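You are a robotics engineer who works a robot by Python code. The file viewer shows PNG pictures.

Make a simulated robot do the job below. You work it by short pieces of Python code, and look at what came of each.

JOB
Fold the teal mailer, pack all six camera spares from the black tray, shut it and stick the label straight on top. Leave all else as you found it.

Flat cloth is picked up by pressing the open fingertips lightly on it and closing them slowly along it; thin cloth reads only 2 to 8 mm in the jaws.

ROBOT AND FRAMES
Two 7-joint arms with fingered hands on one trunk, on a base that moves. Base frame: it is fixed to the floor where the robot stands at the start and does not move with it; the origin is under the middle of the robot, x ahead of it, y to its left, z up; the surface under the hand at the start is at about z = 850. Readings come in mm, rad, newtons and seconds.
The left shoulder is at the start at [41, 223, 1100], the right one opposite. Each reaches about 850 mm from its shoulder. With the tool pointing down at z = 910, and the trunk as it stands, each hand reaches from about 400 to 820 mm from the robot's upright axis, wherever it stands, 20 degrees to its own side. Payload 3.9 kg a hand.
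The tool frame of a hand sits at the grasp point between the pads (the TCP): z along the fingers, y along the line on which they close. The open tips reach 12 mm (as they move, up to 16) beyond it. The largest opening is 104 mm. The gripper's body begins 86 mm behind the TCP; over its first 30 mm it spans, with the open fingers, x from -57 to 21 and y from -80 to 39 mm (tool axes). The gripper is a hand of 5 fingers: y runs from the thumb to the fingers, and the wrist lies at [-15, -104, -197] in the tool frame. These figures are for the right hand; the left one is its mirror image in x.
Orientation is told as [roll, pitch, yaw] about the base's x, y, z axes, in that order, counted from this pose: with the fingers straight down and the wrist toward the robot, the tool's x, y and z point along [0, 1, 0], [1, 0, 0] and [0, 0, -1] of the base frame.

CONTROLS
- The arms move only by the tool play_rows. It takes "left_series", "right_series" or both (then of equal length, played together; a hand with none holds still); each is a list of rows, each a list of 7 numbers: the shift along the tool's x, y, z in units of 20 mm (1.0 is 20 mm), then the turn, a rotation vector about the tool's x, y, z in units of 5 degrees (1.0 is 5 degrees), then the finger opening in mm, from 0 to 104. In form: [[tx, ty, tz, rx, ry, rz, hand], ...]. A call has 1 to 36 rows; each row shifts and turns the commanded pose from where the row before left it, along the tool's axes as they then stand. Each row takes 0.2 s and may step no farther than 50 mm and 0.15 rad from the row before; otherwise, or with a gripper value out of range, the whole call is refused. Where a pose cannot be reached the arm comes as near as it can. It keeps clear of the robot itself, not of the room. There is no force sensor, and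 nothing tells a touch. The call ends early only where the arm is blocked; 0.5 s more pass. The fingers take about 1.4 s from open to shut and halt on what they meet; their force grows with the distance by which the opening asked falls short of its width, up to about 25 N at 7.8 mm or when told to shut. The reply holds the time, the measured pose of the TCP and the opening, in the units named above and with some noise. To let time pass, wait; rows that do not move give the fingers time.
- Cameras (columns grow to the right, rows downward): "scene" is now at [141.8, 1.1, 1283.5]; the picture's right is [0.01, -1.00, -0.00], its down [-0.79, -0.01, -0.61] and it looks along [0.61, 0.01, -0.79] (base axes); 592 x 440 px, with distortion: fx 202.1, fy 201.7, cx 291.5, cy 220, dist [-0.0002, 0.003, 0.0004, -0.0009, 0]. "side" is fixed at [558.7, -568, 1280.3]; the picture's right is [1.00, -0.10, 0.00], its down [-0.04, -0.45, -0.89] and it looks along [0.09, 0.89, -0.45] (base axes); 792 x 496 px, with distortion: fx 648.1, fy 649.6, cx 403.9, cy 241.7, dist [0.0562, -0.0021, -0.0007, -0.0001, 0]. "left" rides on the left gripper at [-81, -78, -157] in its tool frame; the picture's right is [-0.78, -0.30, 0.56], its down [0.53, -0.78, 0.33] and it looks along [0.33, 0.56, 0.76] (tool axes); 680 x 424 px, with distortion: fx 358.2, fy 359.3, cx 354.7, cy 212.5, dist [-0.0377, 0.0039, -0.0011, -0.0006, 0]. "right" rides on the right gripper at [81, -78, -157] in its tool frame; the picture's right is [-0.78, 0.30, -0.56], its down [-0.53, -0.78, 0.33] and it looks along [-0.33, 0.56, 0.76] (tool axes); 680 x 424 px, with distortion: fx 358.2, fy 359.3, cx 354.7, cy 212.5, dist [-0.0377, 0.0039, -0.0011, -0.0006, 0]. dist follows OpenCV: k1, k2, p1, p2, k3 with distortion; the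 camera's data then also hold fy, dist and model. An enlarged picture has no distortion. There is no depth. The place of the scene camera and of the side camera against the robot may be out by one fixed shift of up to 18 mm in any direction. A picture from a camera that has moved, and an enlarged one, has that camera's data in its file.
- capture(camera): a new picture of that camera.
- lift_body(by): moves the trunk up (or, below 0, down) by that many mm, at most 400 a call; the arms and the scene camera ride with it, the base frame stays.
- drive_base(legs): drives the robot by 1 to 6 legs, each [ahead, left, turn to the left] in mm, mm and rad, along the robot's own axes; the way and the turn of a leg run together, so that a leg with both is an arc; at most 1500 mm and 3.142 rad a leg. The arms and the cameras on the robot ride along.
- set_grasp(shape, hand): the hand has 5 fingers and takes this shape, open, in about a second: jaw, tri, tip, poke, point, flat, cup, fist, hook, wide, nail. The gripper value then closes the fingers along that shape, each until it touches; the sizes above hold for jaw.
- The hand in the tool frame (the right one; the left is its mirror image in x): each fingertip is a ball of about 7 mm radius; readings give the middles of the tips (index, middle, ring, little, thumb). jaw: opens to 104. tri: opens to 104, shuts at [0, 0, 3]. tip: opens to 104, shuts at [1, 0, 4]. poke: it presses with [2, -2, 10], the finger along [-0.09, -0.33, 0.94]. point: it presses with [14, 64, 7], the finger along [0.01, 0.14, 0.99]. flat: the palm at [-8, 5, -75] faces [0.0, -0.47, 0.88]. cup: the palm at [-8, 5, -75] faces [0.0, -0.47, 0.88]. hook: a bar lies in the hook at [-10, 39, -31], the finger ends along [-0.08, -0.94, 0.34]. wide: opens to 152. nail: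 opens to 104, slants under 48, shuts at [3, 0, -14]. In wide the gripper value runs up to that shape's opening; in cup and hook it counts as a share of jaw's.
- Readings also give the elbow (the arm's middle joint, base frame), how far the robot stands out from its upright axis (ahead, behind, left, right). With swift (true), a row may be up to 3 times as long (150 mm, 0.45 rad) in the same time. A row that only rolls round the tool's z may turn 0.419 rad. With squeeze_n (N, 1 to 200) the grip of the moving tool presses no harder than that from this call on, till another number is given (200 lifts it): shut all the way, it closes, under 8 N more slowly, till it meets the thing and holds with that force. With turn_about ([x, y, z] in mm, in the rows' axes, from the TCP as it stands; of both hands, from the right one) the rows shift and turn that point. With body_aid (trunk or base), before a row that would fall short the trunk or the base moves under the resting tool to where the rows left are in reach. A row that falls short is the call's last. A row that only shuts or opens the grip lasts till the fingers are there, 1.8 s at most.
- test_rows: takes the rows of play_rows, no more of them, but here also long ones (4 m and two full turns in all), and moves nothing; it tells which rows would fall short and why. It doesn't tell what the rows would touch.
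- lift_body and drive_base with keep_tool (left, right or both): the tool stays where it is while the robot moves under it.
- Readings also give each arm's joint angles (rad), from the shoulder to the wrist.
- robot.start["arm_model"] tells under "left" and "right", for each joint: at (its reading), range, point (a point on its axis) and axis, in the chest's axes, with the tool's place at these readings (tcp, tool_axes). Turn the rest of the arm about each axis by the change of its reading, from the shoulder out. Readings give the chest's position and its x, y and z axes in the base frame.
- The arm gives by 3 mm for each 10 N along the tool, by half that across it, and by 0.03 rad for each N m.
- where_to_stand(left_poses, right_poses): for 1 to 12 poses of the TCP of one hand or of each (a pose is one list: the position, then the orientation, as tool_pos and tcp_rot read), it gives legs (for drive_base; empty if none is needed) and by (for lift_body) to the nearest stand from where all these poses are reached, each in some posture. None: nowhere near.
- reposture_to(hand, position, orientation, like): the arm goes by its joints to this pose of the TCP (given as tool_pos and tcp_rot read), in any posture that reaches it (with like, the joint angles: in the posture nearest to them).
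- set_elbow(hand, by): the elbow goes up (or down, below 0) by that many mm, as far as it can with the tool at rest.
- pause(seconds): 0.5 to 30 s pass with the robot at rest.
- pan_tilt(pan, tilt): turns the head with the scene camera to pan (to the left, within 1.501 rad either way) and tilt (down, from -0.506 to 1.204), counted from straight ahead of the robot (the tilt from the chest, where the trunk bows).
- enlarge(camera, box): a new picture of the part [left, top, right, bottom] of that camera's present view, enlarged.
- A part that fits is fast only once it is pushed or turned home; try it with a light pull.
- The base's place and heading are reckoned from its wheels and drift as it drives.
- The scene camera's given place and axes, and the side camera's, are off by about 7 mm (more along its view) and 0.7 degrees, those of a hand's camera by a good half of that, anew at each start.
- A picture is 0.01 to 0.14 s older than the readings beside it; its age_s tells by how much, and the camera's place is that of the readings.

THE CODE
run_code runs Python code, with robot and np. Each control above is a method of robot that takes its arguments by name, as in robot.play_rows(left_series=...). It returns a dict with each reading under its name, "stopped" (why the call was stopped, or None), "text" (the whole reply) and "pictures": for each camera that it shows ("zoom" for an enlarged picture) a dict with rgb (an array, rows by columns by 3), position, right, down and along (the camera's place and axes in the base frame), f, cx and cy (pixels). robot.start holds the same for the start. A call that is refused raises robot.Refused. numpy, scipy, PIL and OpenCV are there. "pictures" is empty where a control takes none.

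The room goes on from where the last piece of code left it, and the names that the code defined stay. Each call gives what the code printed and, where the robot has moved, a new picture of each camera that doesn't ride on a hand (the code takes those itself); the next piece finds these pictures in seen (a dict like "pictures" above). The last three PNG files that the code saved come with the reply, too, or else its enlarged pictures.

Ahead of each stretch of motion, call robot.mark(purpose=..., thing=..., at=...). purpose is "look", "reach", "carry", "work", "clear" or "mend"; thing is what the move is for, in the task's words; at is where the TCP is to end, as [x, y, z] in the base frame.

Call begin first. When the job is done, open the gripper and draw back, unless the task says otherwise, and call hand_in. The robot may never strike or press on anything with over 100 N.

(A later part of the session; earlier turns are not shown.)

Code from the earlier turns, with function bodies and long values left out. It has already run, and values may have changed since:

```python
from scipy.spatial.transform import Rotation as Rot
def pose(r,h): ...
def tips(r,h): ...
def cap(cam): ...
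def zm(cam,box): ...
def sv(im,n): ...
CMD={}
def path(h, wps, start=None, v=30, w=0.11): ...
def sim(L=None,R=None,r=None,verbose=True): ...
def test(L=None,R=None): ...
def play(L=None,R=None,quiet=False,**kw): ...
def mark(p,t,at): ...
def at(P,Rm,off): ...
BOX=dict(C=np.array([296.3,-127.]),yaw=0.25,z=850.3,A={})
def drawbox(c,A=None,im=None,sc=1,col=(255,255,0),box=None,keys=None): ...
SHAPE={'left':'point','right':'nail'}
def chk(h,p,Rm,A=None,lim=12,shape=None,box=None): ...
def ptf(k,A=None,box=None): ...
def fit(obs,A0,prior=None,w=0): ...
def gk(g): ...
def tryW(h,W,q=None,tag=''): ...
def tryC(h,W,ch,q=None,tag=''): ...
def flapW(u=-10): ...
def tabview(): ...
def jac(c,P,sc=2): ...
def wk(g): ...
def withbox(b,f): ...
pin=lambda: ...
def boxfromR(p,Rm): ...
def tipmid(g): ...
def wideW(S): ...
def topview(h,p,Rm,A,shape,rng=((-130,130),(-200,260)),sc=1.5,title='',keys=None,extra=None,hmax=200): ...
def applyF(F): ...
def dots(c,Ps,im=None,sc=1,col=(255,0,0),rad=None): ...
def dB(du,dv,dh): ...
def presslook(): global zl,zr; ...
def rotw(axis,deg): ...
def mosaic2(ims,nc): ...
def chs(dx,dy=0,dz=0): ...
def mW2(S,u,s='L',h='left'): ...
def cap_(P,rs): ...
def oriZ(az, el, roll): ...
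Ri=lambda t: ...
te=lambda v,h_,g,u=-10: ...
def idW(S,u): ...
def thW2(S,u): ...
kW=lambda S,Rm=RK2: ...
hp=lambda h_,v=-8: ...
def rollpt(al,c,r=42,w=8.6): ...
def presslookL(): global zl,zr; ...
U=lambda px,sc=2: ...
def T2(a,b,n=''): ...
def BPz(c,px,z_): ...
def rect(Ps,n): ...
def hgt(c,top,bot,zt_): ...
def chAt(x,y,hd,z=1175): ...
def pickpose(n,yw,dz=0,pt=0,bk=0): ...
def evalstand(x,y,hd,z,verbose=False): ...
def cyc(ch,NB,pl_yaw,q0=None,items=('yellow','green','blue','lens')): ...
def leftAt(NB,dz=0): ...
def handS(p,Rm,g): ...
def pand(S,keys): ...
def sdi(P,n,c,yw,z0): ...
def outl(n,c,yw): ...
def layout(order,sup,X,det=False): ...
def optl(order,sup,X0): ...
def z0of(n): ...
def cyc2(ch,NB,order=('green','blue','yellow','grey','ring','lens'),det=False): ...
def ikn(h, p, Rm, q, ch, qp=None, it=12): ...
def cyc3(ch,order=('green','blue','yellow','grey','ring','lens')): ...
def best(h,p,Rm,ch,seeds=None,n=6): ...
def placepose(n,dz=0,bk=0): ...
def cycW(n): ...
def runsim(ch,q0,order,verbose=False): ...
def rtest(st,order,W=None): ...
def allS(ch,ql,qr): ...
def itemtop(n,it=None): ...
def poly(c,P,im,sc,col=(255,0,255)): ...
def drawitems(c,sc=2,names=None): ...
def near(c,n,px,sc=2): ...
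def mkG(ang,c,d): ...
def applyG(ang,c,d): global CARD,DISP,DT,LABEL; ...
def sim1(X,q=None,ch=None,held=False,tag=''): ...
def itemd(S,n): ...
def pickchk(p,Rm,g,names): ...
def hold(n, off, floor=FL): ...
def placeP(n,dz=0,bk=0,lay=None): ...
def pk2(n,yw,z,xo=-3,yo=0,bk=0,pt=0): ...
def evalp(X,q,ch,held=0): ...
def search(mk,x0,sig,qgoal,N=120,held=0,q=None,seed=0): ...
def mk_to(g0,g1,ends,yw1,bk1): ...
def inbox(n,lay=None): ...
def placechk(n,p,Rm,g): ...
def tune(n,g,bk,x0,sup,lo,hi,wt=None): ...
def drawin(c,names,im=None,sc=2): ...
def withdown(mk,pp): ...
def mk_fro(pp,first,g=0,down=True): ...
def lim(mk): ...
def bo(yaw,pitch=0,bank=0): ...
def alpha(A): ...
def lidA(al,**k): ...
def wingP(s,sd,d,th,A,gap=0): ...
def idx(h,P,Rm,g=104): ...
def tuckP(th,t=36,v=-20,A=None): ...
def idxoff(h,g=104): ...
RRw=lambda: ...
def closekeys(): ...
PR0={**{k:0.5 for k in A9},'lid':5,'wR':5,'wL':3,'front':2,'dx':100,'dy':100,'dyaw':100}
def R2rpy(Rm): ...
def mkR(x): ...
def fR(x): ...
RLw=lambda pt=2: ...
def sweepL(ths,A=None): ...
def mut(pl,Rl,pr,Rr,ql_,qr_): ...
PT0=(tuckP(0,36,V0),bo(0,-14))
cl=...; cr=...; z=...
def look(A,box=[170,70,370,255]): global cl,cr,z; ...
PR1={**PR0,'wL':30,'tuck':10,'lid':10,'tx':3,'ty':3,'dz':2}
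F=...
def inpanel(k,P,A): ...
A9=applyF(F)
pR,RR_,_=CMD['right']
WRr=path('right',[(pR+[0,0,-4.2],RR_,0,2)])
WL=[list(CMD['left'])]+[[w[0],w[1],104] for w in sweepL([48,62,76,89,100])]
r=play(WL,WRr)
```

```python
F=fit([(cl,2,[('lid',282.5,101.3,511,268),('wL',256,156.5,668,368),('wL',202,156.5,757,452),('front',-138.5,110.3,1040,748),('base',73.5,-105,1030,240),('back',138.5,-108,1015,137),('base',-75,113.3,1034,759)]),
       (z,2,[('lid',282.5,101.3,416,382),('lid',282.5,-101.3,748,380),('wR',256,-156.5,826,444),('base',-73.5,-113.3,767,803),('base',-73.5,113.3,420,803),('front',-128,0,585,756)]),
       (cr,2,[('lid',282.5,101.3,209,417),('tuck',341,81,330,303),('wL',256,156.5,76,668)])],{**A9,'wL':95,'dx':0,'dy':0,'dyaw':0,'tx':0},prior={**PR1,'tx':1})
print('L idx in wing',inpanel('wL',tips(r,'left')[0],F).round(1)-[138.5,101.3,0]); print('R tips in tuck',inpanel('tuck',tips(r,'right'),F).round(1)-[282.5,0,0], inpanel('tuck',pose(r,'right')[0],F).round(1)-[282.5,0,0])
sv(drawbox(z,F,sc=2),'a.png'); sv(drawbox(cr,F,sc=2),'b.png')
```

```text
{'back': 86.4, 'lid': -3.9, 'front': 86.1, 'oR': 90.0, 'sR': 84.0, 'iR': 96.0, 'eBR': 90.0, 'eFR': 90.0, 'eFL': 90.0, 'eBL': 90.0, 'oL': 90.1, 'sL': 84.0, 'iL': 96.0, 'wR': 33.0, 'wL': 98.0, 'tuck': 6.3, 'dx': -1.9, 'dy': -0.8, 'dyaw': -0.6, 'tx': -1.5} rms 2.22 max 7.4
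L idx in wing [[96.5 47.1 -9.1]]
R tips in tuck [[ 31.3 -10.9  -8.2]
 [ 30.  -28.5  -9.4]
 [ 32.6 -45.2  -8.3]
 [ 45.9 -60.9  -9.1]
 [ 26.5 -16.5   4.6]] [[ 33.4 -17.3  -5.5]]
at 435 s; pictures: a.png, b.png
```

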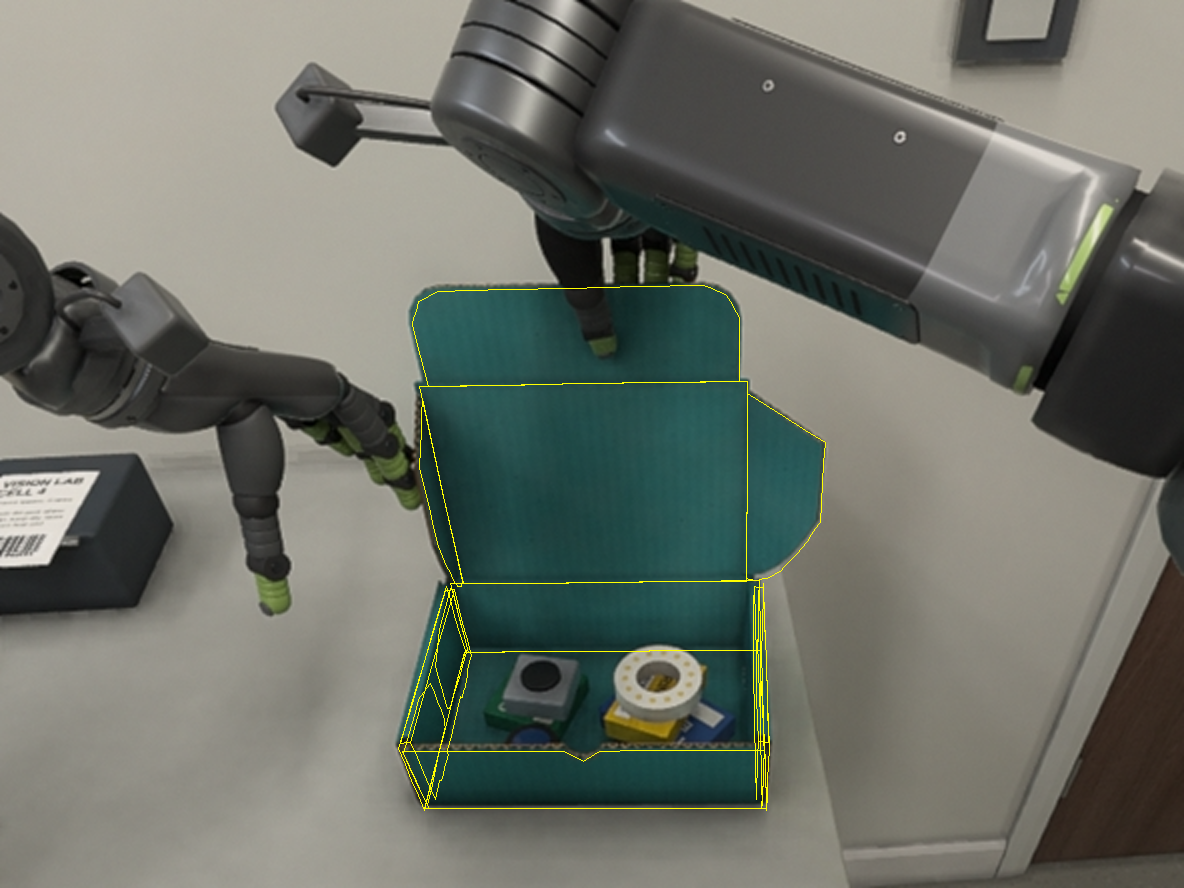

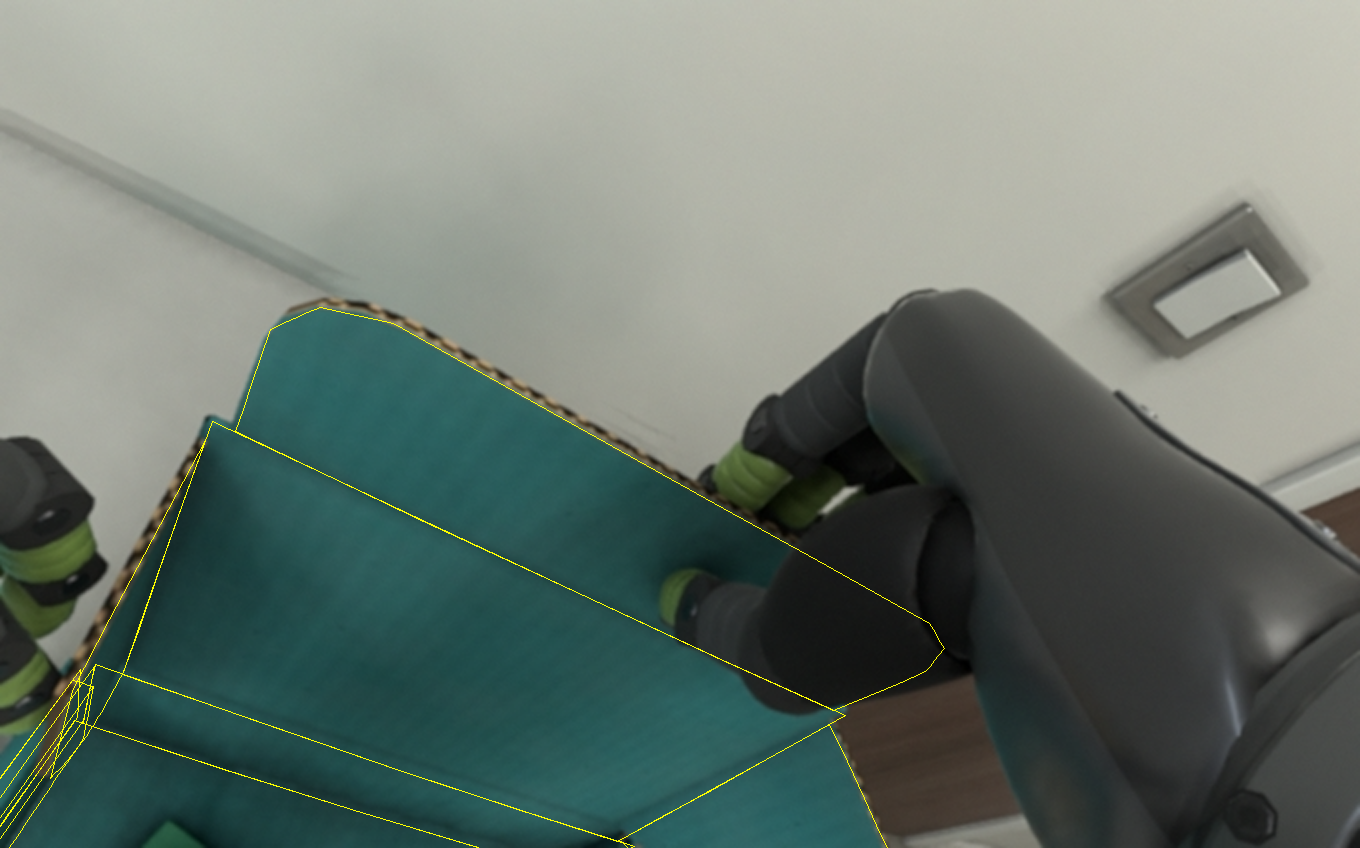

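```python
F['dx']=-1.0; F['dy']=0; F['dyaw']=-0.4; A9=applyF(F); A9['back']=86.3
pm,Rm_=pose(r,'right'); pR,RR_,_=CMD['right']
Pc=tuckP(A9['tuck'],28.5,-17); Pct=(Pc-pm)@Rm_; print(Pct)
def tuckpose(th,pt,t=28.5): Rm=bo(0,pt); return at(tuckP(th,t,-17),Rm,Pct),Rm
d0=pR-tuckpose(A9['tuck'],-14)[0]; print(d0, np.degrees(Rot.from_matrix(RR_@bo(0,-14).T).as_rotvec()))
ths=np.linspace(A9['tuck'],110,12)[1:]; WRr=[]
for i,th in enumerate(ths):
    f=(i+1)/len(ths); p_,R2=tuckpose(th,-14-72*f); yw=np.degrees(Rot.from_matrix(RR_@bo(0,-14).T).as_rotvec()[2])*(1-f)
    R2=Rot.from_euler('z',yw,degrees=True).as_matrix()@R2
    WRr.append([p_+d0*(1-f)+[0,0,-0.8*f],R2,0])
WL=[[*idx('left',wingP(100,'L',42,th,A9,gp),RLw(-2)),104] for th,gp in ((88,0),(74,0),(60,1),(48,3),(44,5))]
sim(WL,WRr); test(WL,WRr)
for i in (3,7,10): print(chk('right',WRr[i][0],WRr[i][1],{**A9,'tuck':ths[i],'wL':48},20,'j3'))
```

```text
[-4.957 -5.28   4.07 ]
[ 0.166  0.883 -1.776] [-0.  -0.  -3.5]
sim rows 11 card,wall,table,jointmargin,err {'left': [61.0, 270.0, 219.0, 0.91, 0.0], 'right': [294.0, 270.0, 50.0, 0.31, 0.0]} mutual 33
every row is in reach
left fingertips at the last pose, as now bent (base frame): [[542.0, 26.0, 1014.0], [562.0, 32.0, 1014.0], [572.0, 45.0, 1015.0], [581.0, 61.0, 1031.0], [461.0, 96.0, 1014.0]]
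right fingertips at the last pose, as now bent (base frame): [[522.0, -127.0, 1058.0], [521.0, -143.0, 1059.0], [515.0, -159.0, 1061.0], [500.0, -172.0, 1066.0], [521.0, -132.0, 1044.0]]
['index[19/19]-tuck 5', 'mid[20/20]-tuck 4', 'ring[18/18]-tuck 4', 'little[15/15]-tuck 5', 'thumb[22/22]-lid 19', 'thumb[22/22]-tuck -4']
['index[19/19]-tuck 4', 'mid[20/20]-tuck 4', 'ring[18/18]-tuck 6', 'little[15/15]-tuck 9', 'thumb[22/22]-tuck -4']
['index[19/19]-lid 20', 'index[19/19]-tuck 4', 'mid[20/20]-lid 19', 'mid[20/20]-tuck 4', 'ring[18/18]-tuck 6', 'little[15/15]-tuck 11', 'thumb[22/22]-lid 18', 'thumb[22/22]-tuck -5']
at 435 s; pictures: scene, side
```

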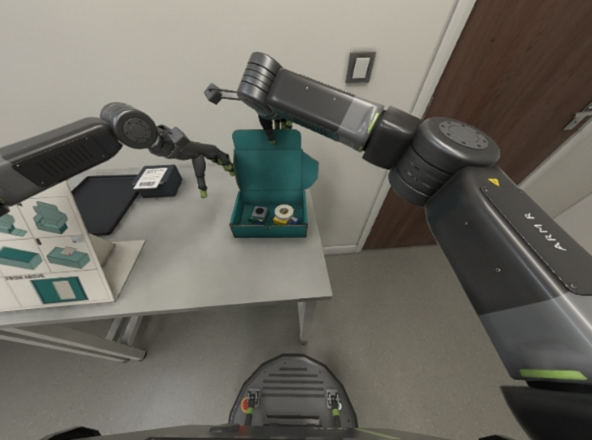

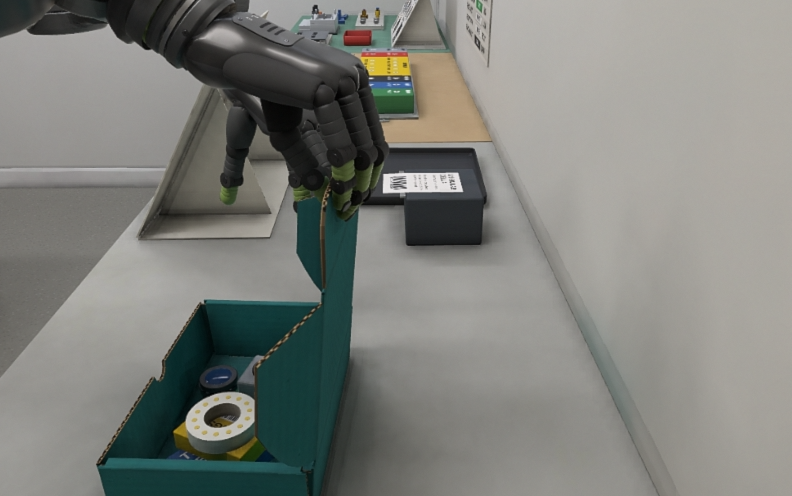

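```python
Rrel=bo(0,-14).T@RR_
def tuckpose(th,pt,t=28.5,A=None): Rm=bo(0,pt)@Rrel; return at(tuckP(th,t,-17,A),Rm,Pct),Rm
d0=pR-tuckpose(A9['tuck'],-14)[0]; WRr=[]
for i,th in enumerate(ths):
    f=(i+1)/len(ths); p_,R2=tuckpose(th,-14-72*f); WRr.append([p_+d0*(1-f)+[0,0,-0.8*f],R2,0])
sim(WL,WRr); mark('work','tuck flap of the lid',WRr[-1][0])
r=play(WL,WRr); look({**A9,'wL':48,'tuck':110}); print(r['right_fingertips'])
```

```text
sim rows 11 card,wall,table,jointmargin,err {'left': [61.0, 270.0, 219.0, 0.91, 0.0], 'right': [291.0, 270.0, 50.0, 0.28, 0.0]} mutual 34
t 437.8 stopped None
  left [ 508.2   60.8 1017.4] err [-0.2  1.1  0.1] [-0.1  0.2  0. ] g 102.7 q [1.66, 0.94, -1.54, 1.47, 1.74, -0.96, 0.06] clr (62, 272, 219)
  right [ 517.  -131.7 1060.1] err [-1.1 -0.9  2.8] [-0.5 -0.2 -0.1] g 0.6 q [1.4, 0.03, -1.96, 1.34, -0.71, -1.7, 2.06] clr (297, 365, 52)
[[5.4, 4.3, 2.8], [-11.0, 4.6, 4.1], [-27.6, 5.2, 0.8], [-43.5, 6.2, -12.0], [0.6, -9.5, 1.6]]
at 438 s; pictures: scene, side, a.png, b.png, c.png
```

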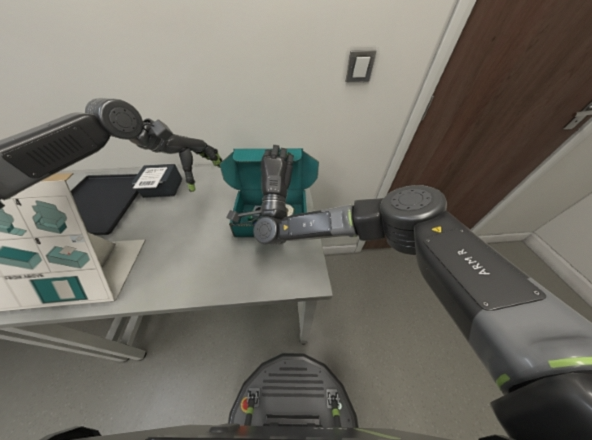

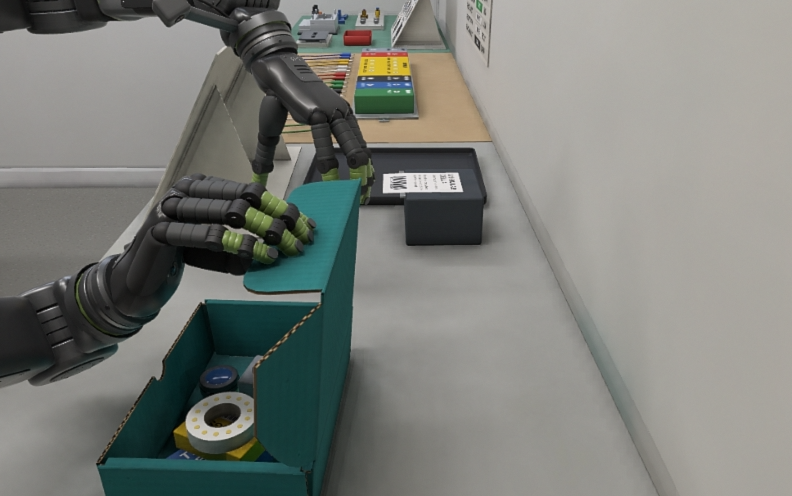

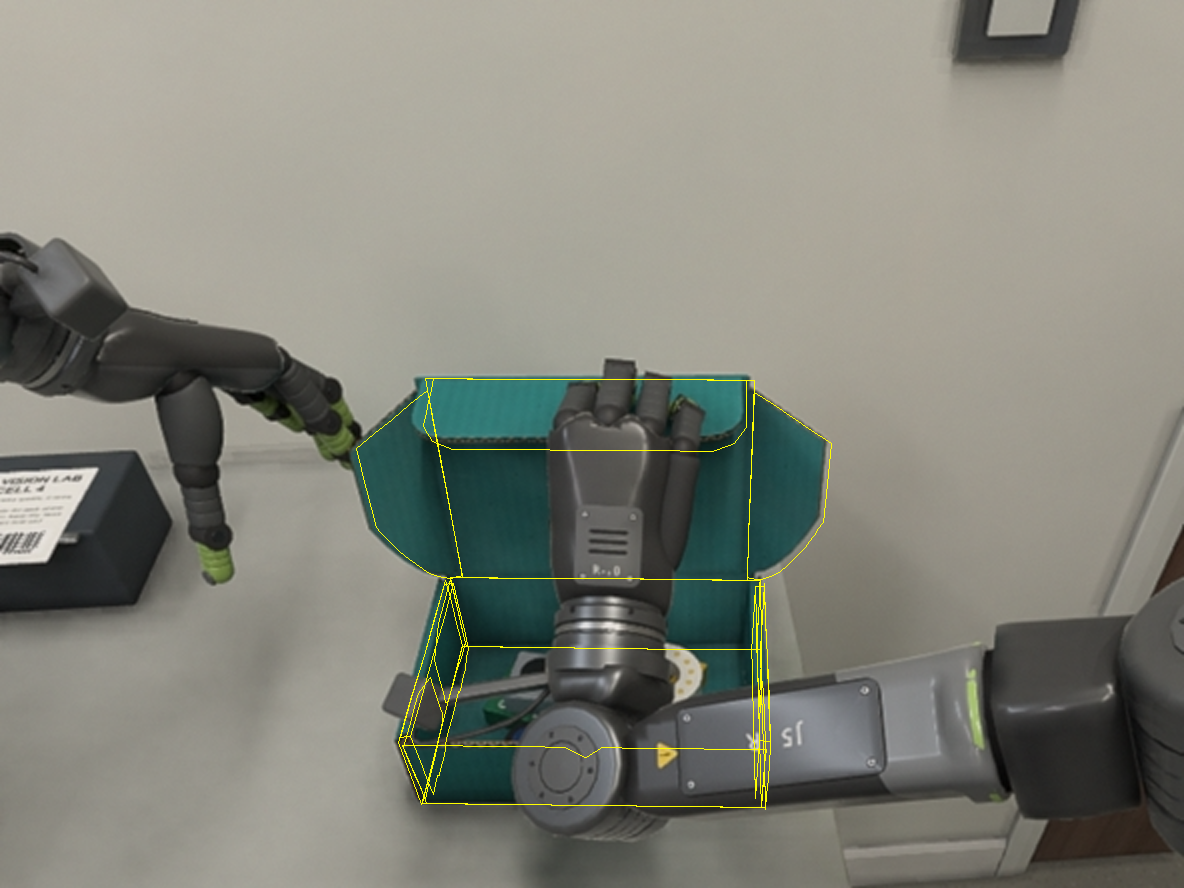

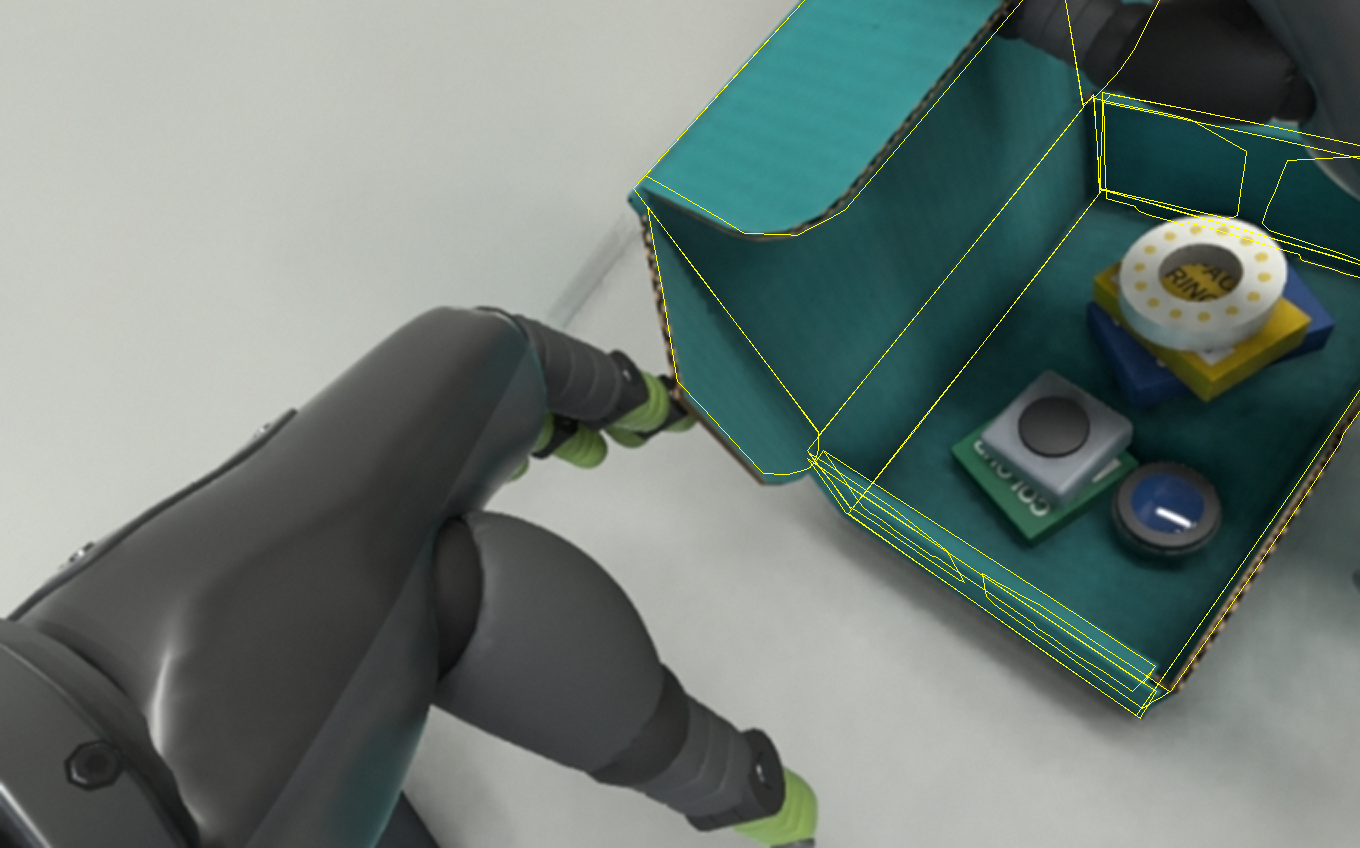

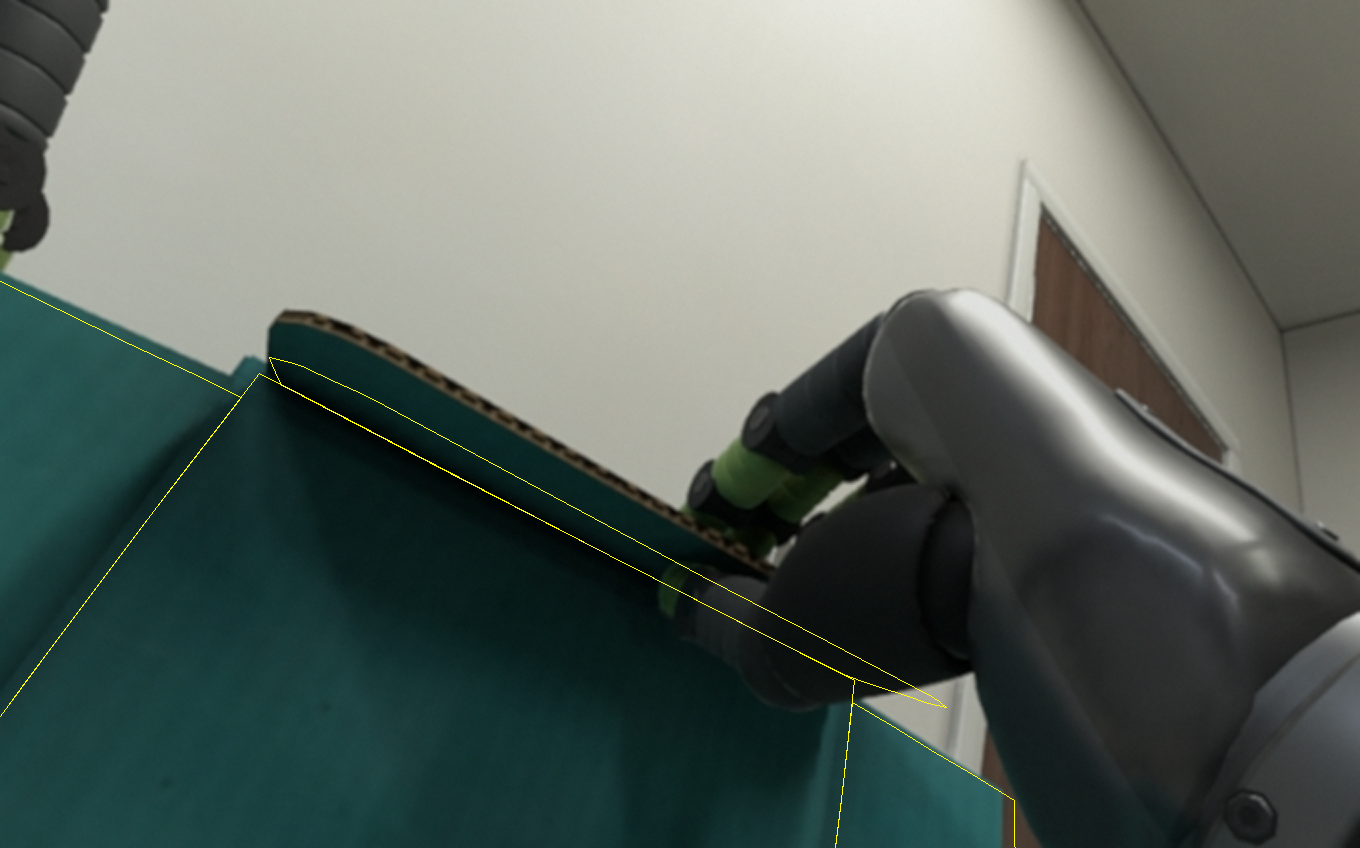

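```python
A9.update(wL=47,tuck=51); RRw=lambda pt=-2:bo(28,pt,10)
PRw=idx('right',wingP(100,'R',43,A9['wR'],A9,6),RRw(0))
w2=tuckpose(56,-47); w2=(w2[0]+w2[1]@[0,-4,0],w2[1]); w3=(w2[0]+(tuckP(54,88)-tuckP(54,30)),bo(2,-40))
WRr=path('right',[(*tuckpose(84,-68),8,2.5),(*w2,38,3),(*w3,44,2),(PRw[0]+dB(-8,-22,82),bo(22,-10,8),95),(PRw[0]+dB(4,-12,30),PRw[1],104,1.5),(*PRw,104,2)],v=36,w=0.13)
sim(None,WRr); test(None,WRr)
for i,w in enumerate(WRr):
    if i>4: print(i,round(w[2]),chk('right',w[0],w[1],A9,8,gk(w[2])))
```

```text
sim rows 21 card,wall,table,jointmargin,err {'left': [62.0, 272.0, 219.0, 1.02, 0.0], 'right': [291.0, 305.0, 68.0, 0.34, 0.1]} mutual 55
every row is in reach
right fingertips at the last pose, as now bent (base frame): [[457.0, -282.0, 1016.0], [463.0, -297.0, 1012.0], [469.0, -314.0, 1012.0], [475.0, -330.0, 1022.0], [445.0, -291.0, 1016.0]]
5 31 ['little[11/14]-tuck 5']
6 38 []
7 40 []
8 42 []
9 45 []
10 51 []
11 58 []
12 67 []
13 76 []
14 85 []
15 92 []
16 98 []
17 103 []
18 104 []
19 104 ['index[18/20]-wR 8']
20 104 ['index[15/20]-wR 5']
at 438 s; pictures: scene, side
```

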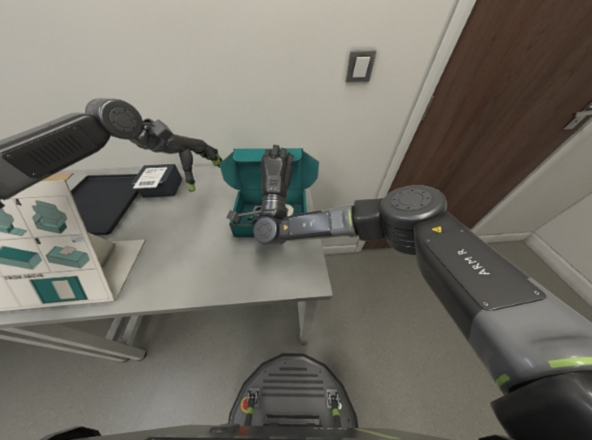

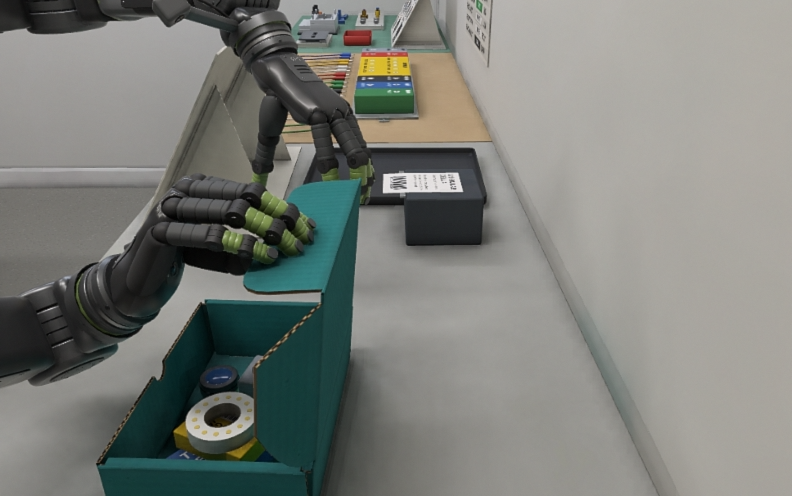

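```python
import datetime
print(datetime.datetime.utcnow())
print(len(WRr), PRw[0], R2rpy(PRw[1]) if 'R2rpy' in globals() else None)
import inspect
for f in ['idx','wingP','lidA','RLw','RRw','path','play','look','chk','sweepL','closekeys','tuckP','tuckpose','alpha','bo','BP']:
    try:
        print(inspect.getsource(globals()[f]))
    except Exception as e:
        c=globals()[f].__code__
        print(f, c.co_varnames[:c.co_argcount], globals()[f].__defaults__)
print(A9, BOX)
print(np.round(np.array(WRr),2))
```

```text
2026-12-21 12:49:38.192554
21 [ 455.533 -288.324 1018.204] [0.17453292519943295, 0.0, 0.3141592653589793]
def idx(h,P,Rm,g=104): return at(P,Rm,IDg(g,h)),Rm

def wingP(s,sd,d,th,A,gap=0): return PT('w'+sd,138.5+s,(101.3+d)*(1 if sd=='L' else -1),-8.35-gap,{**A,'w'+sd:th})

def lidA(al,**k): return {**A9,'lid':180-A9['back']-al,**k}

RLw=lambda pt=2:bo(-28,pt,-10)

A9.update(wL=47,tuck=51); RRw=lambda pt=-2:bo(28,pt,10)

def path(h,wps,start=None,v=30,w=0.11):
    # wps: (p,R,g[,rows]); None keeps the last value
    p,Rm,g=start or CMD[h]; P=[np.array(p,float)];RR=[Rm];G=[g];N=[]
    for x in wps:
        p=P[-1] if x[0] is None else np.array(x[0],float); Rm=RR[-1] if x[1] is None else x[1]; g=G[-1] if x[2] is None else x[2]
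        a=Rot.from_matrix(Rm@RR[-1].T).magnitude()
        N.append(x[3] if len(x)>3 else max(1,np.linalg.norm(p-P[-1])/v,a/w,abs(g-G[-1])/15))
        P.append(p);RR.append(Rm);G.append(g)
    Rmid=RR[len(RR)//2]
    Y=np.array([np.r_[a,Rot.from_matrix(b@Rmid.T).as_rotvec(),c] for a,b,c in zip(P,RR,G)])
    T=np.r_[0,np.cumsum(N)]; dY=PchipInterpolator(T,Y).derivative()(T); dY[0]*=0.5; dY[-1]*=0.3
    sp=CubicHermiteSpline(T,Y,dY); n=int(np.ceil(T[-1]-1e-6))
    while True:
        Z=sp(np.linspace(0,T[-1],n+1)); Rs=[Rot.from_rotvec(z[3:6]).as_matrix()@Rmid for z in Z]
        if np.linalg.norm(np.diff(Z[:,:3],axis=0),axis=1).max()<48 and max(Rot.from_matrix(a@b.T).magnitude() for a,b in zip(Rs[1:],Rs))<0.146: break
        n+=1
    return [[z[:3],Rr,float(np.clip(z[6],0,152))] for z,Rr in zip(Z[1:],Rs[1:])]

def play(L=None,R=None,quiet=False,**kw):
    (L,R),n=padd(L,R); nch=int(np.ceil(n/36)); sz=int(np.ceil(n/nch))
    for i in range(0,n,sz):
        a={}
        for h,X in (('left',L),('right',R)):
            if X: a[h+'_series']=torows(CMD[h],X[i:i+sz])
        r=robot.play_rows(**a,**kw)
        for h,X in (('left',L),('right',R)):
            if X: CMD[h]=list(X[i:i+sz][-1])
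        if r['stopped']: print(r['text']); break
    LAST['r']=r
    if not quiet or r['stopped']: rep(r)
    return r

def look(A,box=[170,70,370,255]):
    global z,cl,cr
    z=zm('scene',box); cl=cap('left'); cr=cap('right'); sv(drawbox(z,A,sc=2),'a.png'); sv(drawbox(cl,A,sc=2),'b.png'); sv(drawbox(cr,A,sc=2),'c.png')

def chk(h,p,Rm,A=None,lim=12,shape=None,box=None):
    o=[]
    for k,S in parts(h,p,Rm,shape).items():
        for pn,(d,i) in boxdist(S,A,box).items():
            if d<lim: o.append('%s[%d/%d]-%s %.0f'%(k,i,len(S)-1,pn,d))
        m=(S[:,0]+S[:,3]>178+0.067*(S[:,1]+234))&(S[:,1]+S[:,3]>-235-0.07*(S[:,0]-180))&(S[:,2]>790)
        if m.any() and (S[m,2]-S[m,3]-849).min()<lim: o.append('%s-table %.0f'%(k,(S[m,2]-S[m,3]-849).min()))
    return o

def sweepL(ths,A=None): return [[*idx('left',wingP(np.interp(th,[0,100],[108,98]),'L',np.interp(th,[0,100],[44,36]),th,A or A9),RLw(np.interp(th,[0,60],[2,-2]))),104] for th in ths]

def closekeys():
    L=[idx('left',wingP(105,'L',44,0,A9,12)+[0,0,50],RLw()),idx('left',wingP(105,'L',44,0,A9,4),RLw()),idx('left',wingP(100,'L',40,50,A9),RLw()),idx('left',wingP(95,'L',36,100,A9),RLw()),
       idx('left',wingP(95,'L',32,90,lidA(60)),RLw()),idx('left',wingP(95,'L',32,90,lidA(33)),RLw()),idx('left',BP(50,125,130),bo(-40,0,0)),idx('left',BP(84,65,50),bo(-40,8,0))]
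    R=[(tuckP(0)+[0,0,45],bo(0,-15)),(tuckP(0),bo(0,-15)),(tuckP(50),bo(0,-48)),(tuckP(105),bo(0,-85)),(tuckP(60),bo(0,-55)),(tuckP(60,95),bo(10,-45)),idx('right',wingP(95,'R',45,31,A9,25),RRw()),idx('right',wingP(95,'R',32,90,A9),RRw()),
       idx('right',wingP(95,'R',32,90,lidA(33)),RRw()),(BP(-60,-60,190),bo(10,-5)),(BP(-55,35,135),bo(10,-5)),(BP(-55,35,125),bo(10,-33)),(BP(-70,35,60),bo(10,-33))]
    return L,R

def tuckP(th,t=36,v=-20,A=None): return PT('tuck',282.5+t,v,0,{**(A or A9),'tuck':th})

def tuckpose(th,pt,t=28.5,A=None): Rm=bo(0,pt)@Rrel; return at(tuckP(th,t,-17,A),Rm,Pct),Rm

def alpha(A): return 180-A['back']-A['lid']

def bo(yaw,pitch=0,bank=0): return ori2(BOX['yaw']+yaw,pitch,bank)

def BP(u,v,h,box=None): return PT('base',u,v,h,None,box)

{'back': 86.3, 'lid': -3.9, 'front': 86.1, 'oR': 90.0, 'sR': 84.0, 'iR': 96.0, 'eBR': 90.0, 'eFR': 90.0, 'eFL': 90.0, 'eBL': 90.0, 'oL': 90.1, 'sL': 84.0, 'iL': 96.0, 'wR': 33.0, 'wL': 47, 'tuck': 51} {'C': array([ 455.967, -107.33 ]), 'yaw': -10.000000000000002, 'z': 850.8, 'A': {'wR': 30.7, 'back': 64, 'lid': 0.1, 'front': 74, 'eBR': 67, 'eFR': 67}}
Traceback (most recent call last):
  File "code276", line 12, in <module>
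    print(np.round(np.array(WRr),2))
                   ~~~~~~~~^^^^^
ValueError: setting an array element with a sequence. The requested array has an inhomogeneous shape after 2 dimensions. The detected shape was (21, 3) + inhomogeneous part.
at 438 s; pictures: none, as the robot has not moved
```

```python
for w in WRr: print(np.round(w[0]), np.round(np.degrees(R2rpy(w[1]))), round(w[2]))
mark('reach','right wing of the lid',PRw[0]); r=play(None,WRr,squeeze_n=200); SHAPE['right']='j104'
look(A9)
```

```text
[ 518. -131. 1061.] [ 21. -81. -32.] 1
[ 519. -131. 1066.] [ 12. -75. -23.] 4
[ 520. -131. 1071.] [  8. -69. -20.] 7
[ 521. -131. 1074.] [  6. -63. -18.] 13
[ 523. -132. 1076.] [  5. -57. -17.] 22
[ 525. -132. 1078.] [  4. -52. -16.] 31
[ 526. -132. 1081.] [  3. -47. -15.] 38
[ 517. -130. 1094.] [  2. -44. -13.] 40
[ 496. -126. 1115.] [  1. -42. -10.] 42
[ 482. -126. 1121.] [ -0. -39.  -7.] 45
[ 473. -143. 1120.] [  0. -35.  -5.] 51
[ 464. -174. 1119.] [  1. -31.  -2.] 58
[ 457. -213. 1116.] [  3. -26.   0.] 67
[ 451. -253. 1113.] [  5. -22.   3.] 76
[ 446. -286. 1109.] [  6. -17.   6.] 85
[ 444. -306. 1103.] [  8. -12.   9.] 92
[ 446. -308. 1091.] [ 9. -7. 13.] 98
[ 456. -303. 1058.] [10. -1. 17.] 103
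[ 457. -298. 1039.] [10.  0. 18.] 104
[ 456. -292. 1025.] [10.  0. 18.] 104
[ 456. -288. 1018.] [10.  0. 18.] 104
t 442.4 stopped None
  left [ 508.7   60.4 1017.1] err [ 0.3  0.7 -0.2] [-0.1  0.2  0. ] g 102.7 q [1.66, 0.94, -1.54, 1.47, 1.74, -0.95, 0.06] clr (64, 271, 219)
  right [ 455.3 -288.7 1019.5] err [-0.2 -0.4  1.3] [-0.2  0.1 -0.1] g 95.9 q [1.53, 0.65, -1.33, 1.49, 1.41, -1.09, 0.41] clr (551, 309, 325)
at 443 s; pictures: scene, side, a.png, b.png, c.png
```

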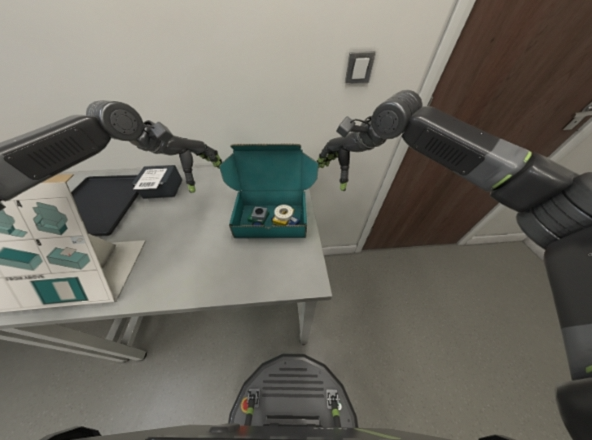

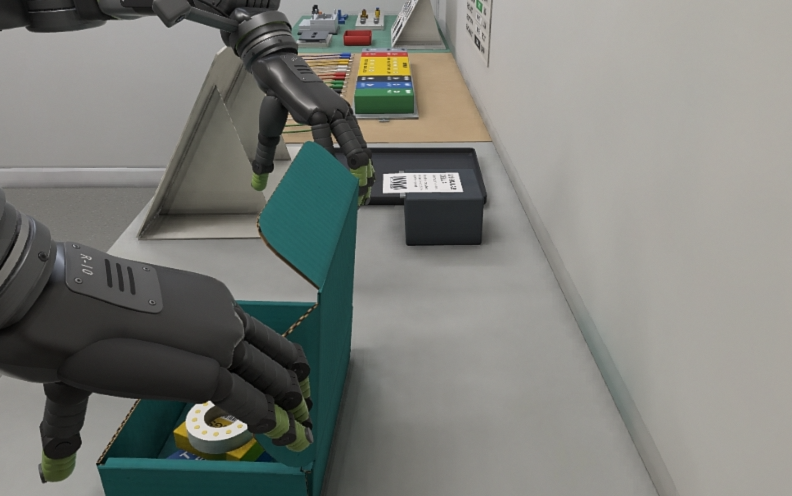

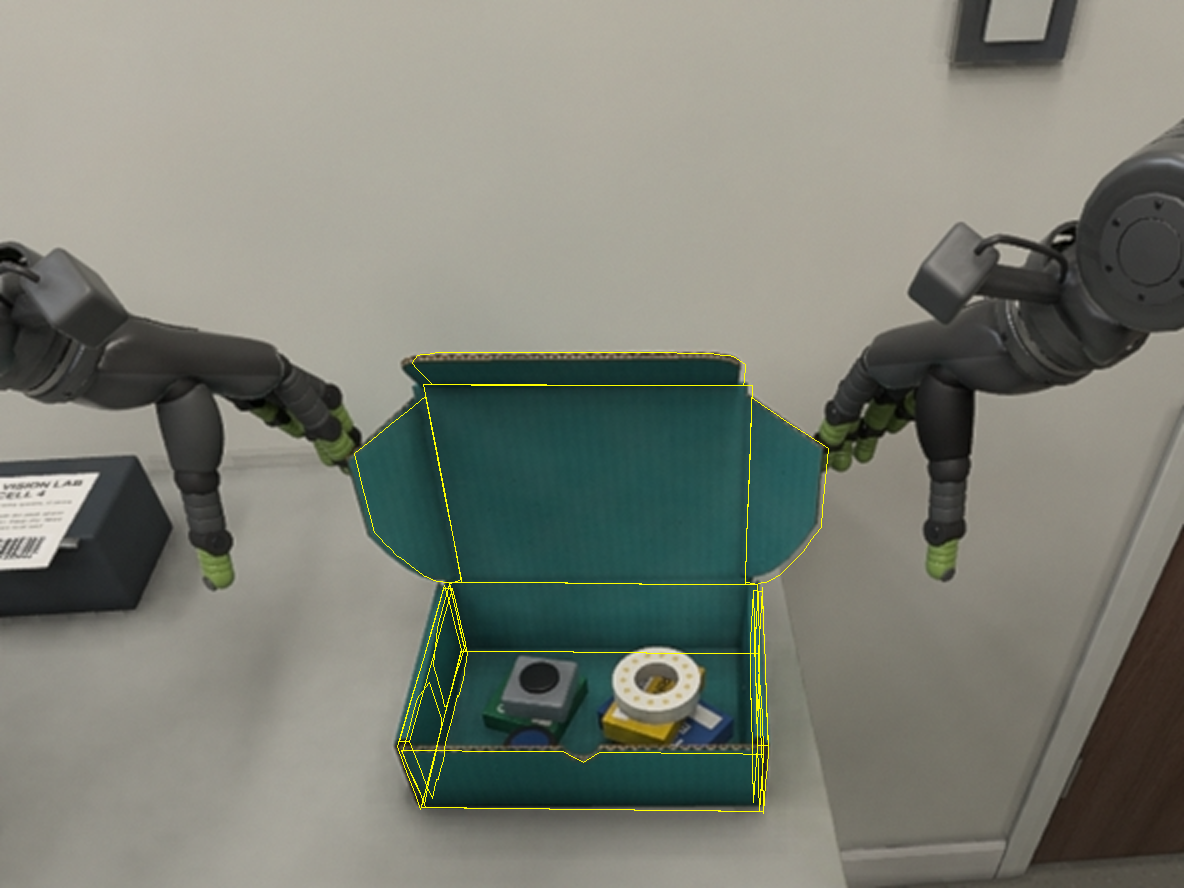

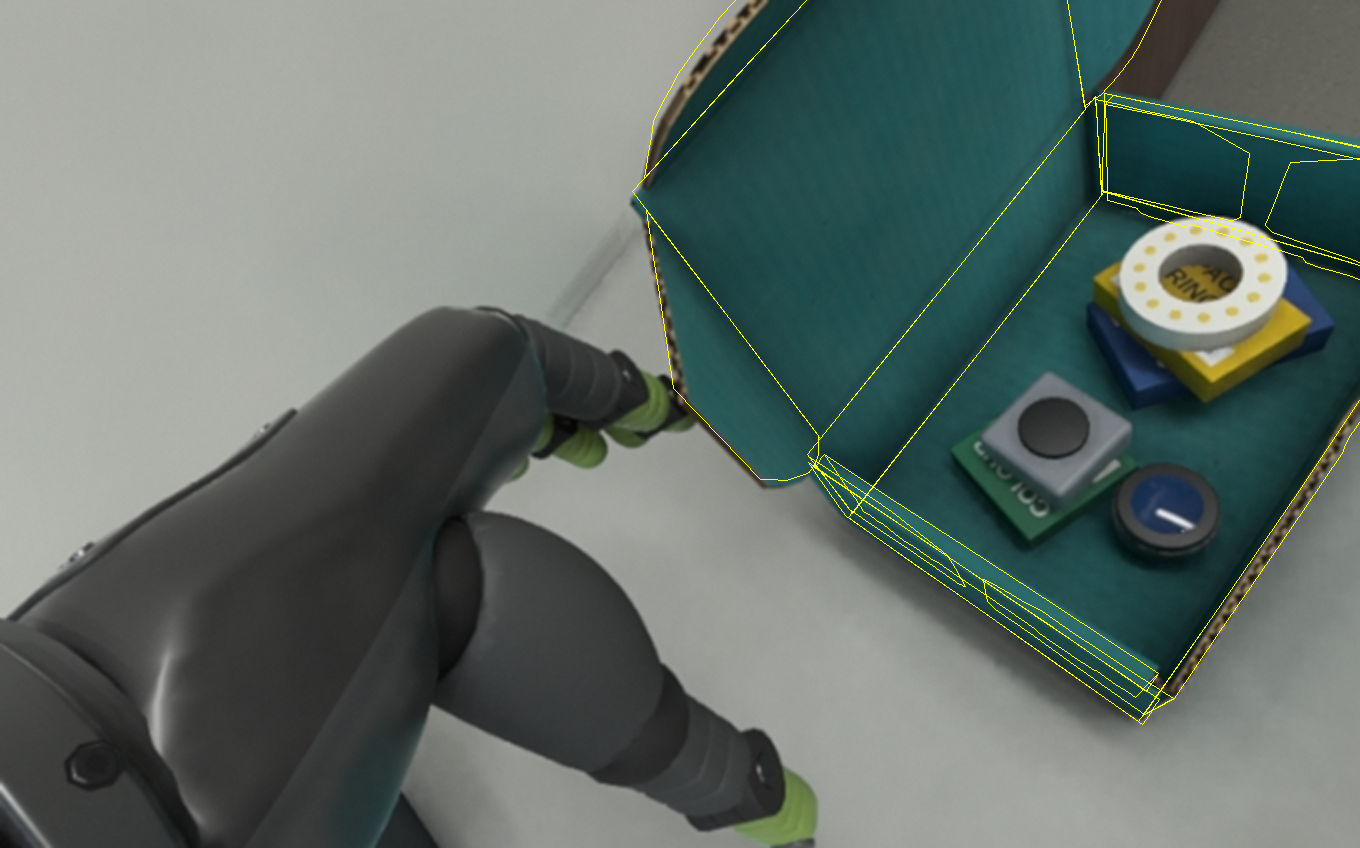

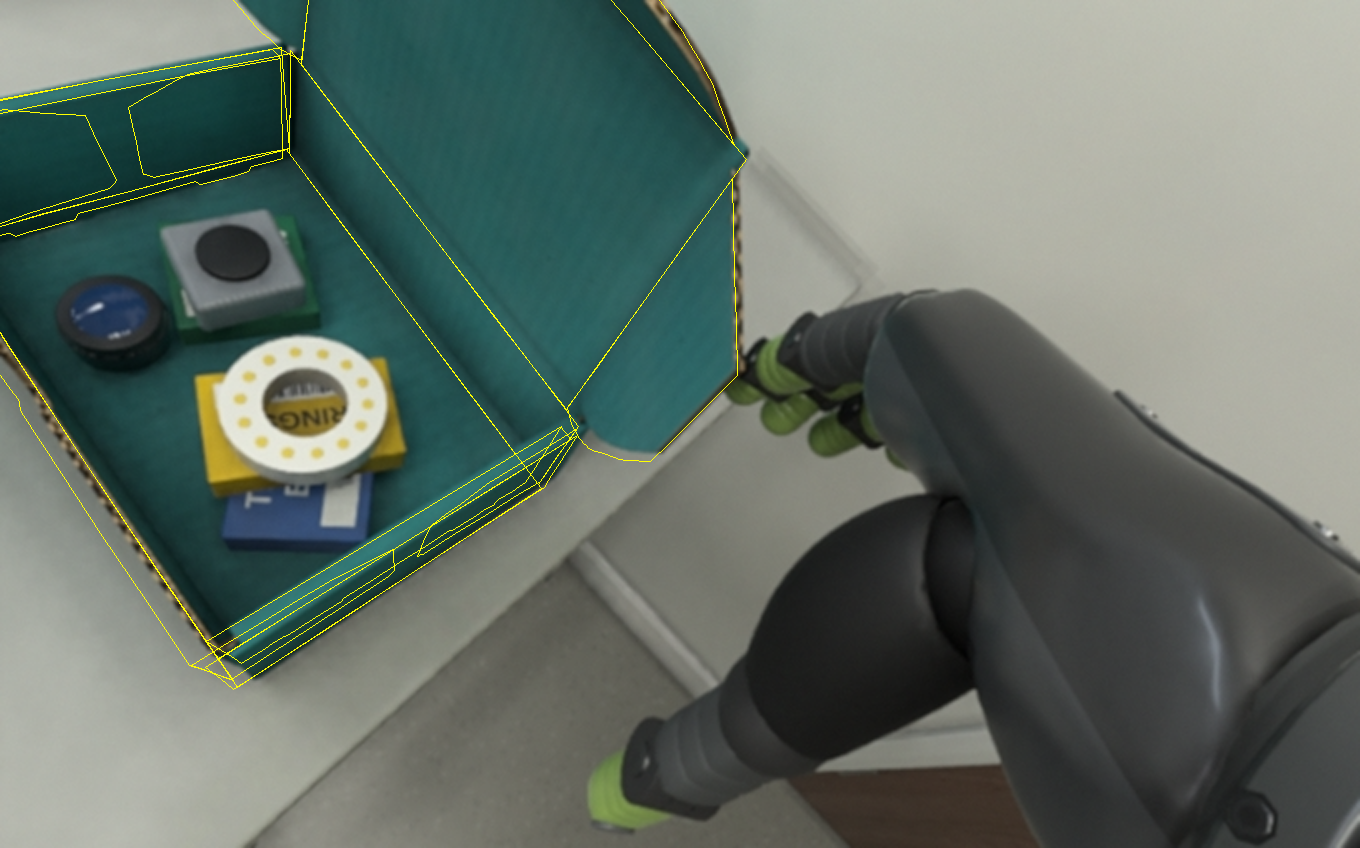

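```python
print(PR0,PR1)
sd=cap('side'); sv(drawbox(sd,A9,sc=2),'a.png')
zl=zm('left',[280,60,480,280]); sv(drawbox(zl,A9,sc=1),'b.png')
zr=zm('right',[250,40,450,260]); sv(drawbox(zr,A9,sc=1),'c.png')
print(zl['rgb'].shape, zr['rgb'].shape)
```

```text
{'back': 0.5, 'lid': 5, 'front': 2, 'oR': 0.5, 'sR': 0.5, 'iR': 0.5, 'eBR': 0.5, 'eFR': 0.5, 'eFL': 0.5, 'eBL': 0.5, 'oL': 0.5, 'sL': 0.5, 'iL': 0.5, 'wR': 5, 'wL': 3, 'tuck': 0.5, 'dx': 100, 'dy': 100, 'dyaw': 100} {'back': 0.5, 'lid': 10, 'front': 2, 'oR': 0.5, 'sR': 0.5, 'iR': 0.5, 'eBR': 0.5, 'eFR': 0.5, 'eFL': 0.5, 'eBL': 0.5, 'oL': 0.5, 'sL': 0.5, 'iL': 0.5, 'wR': 5, 'wL': 30, 'tuck': 10, 'dx': 100, 'dy': 100, 'dyaw': 100, 'tx': 3, 'ty': 3, 'dz': 2}
(423, 680, 3) (423, 680, 3)
at 447 s; pictures: a.png, b.png, c.png
```

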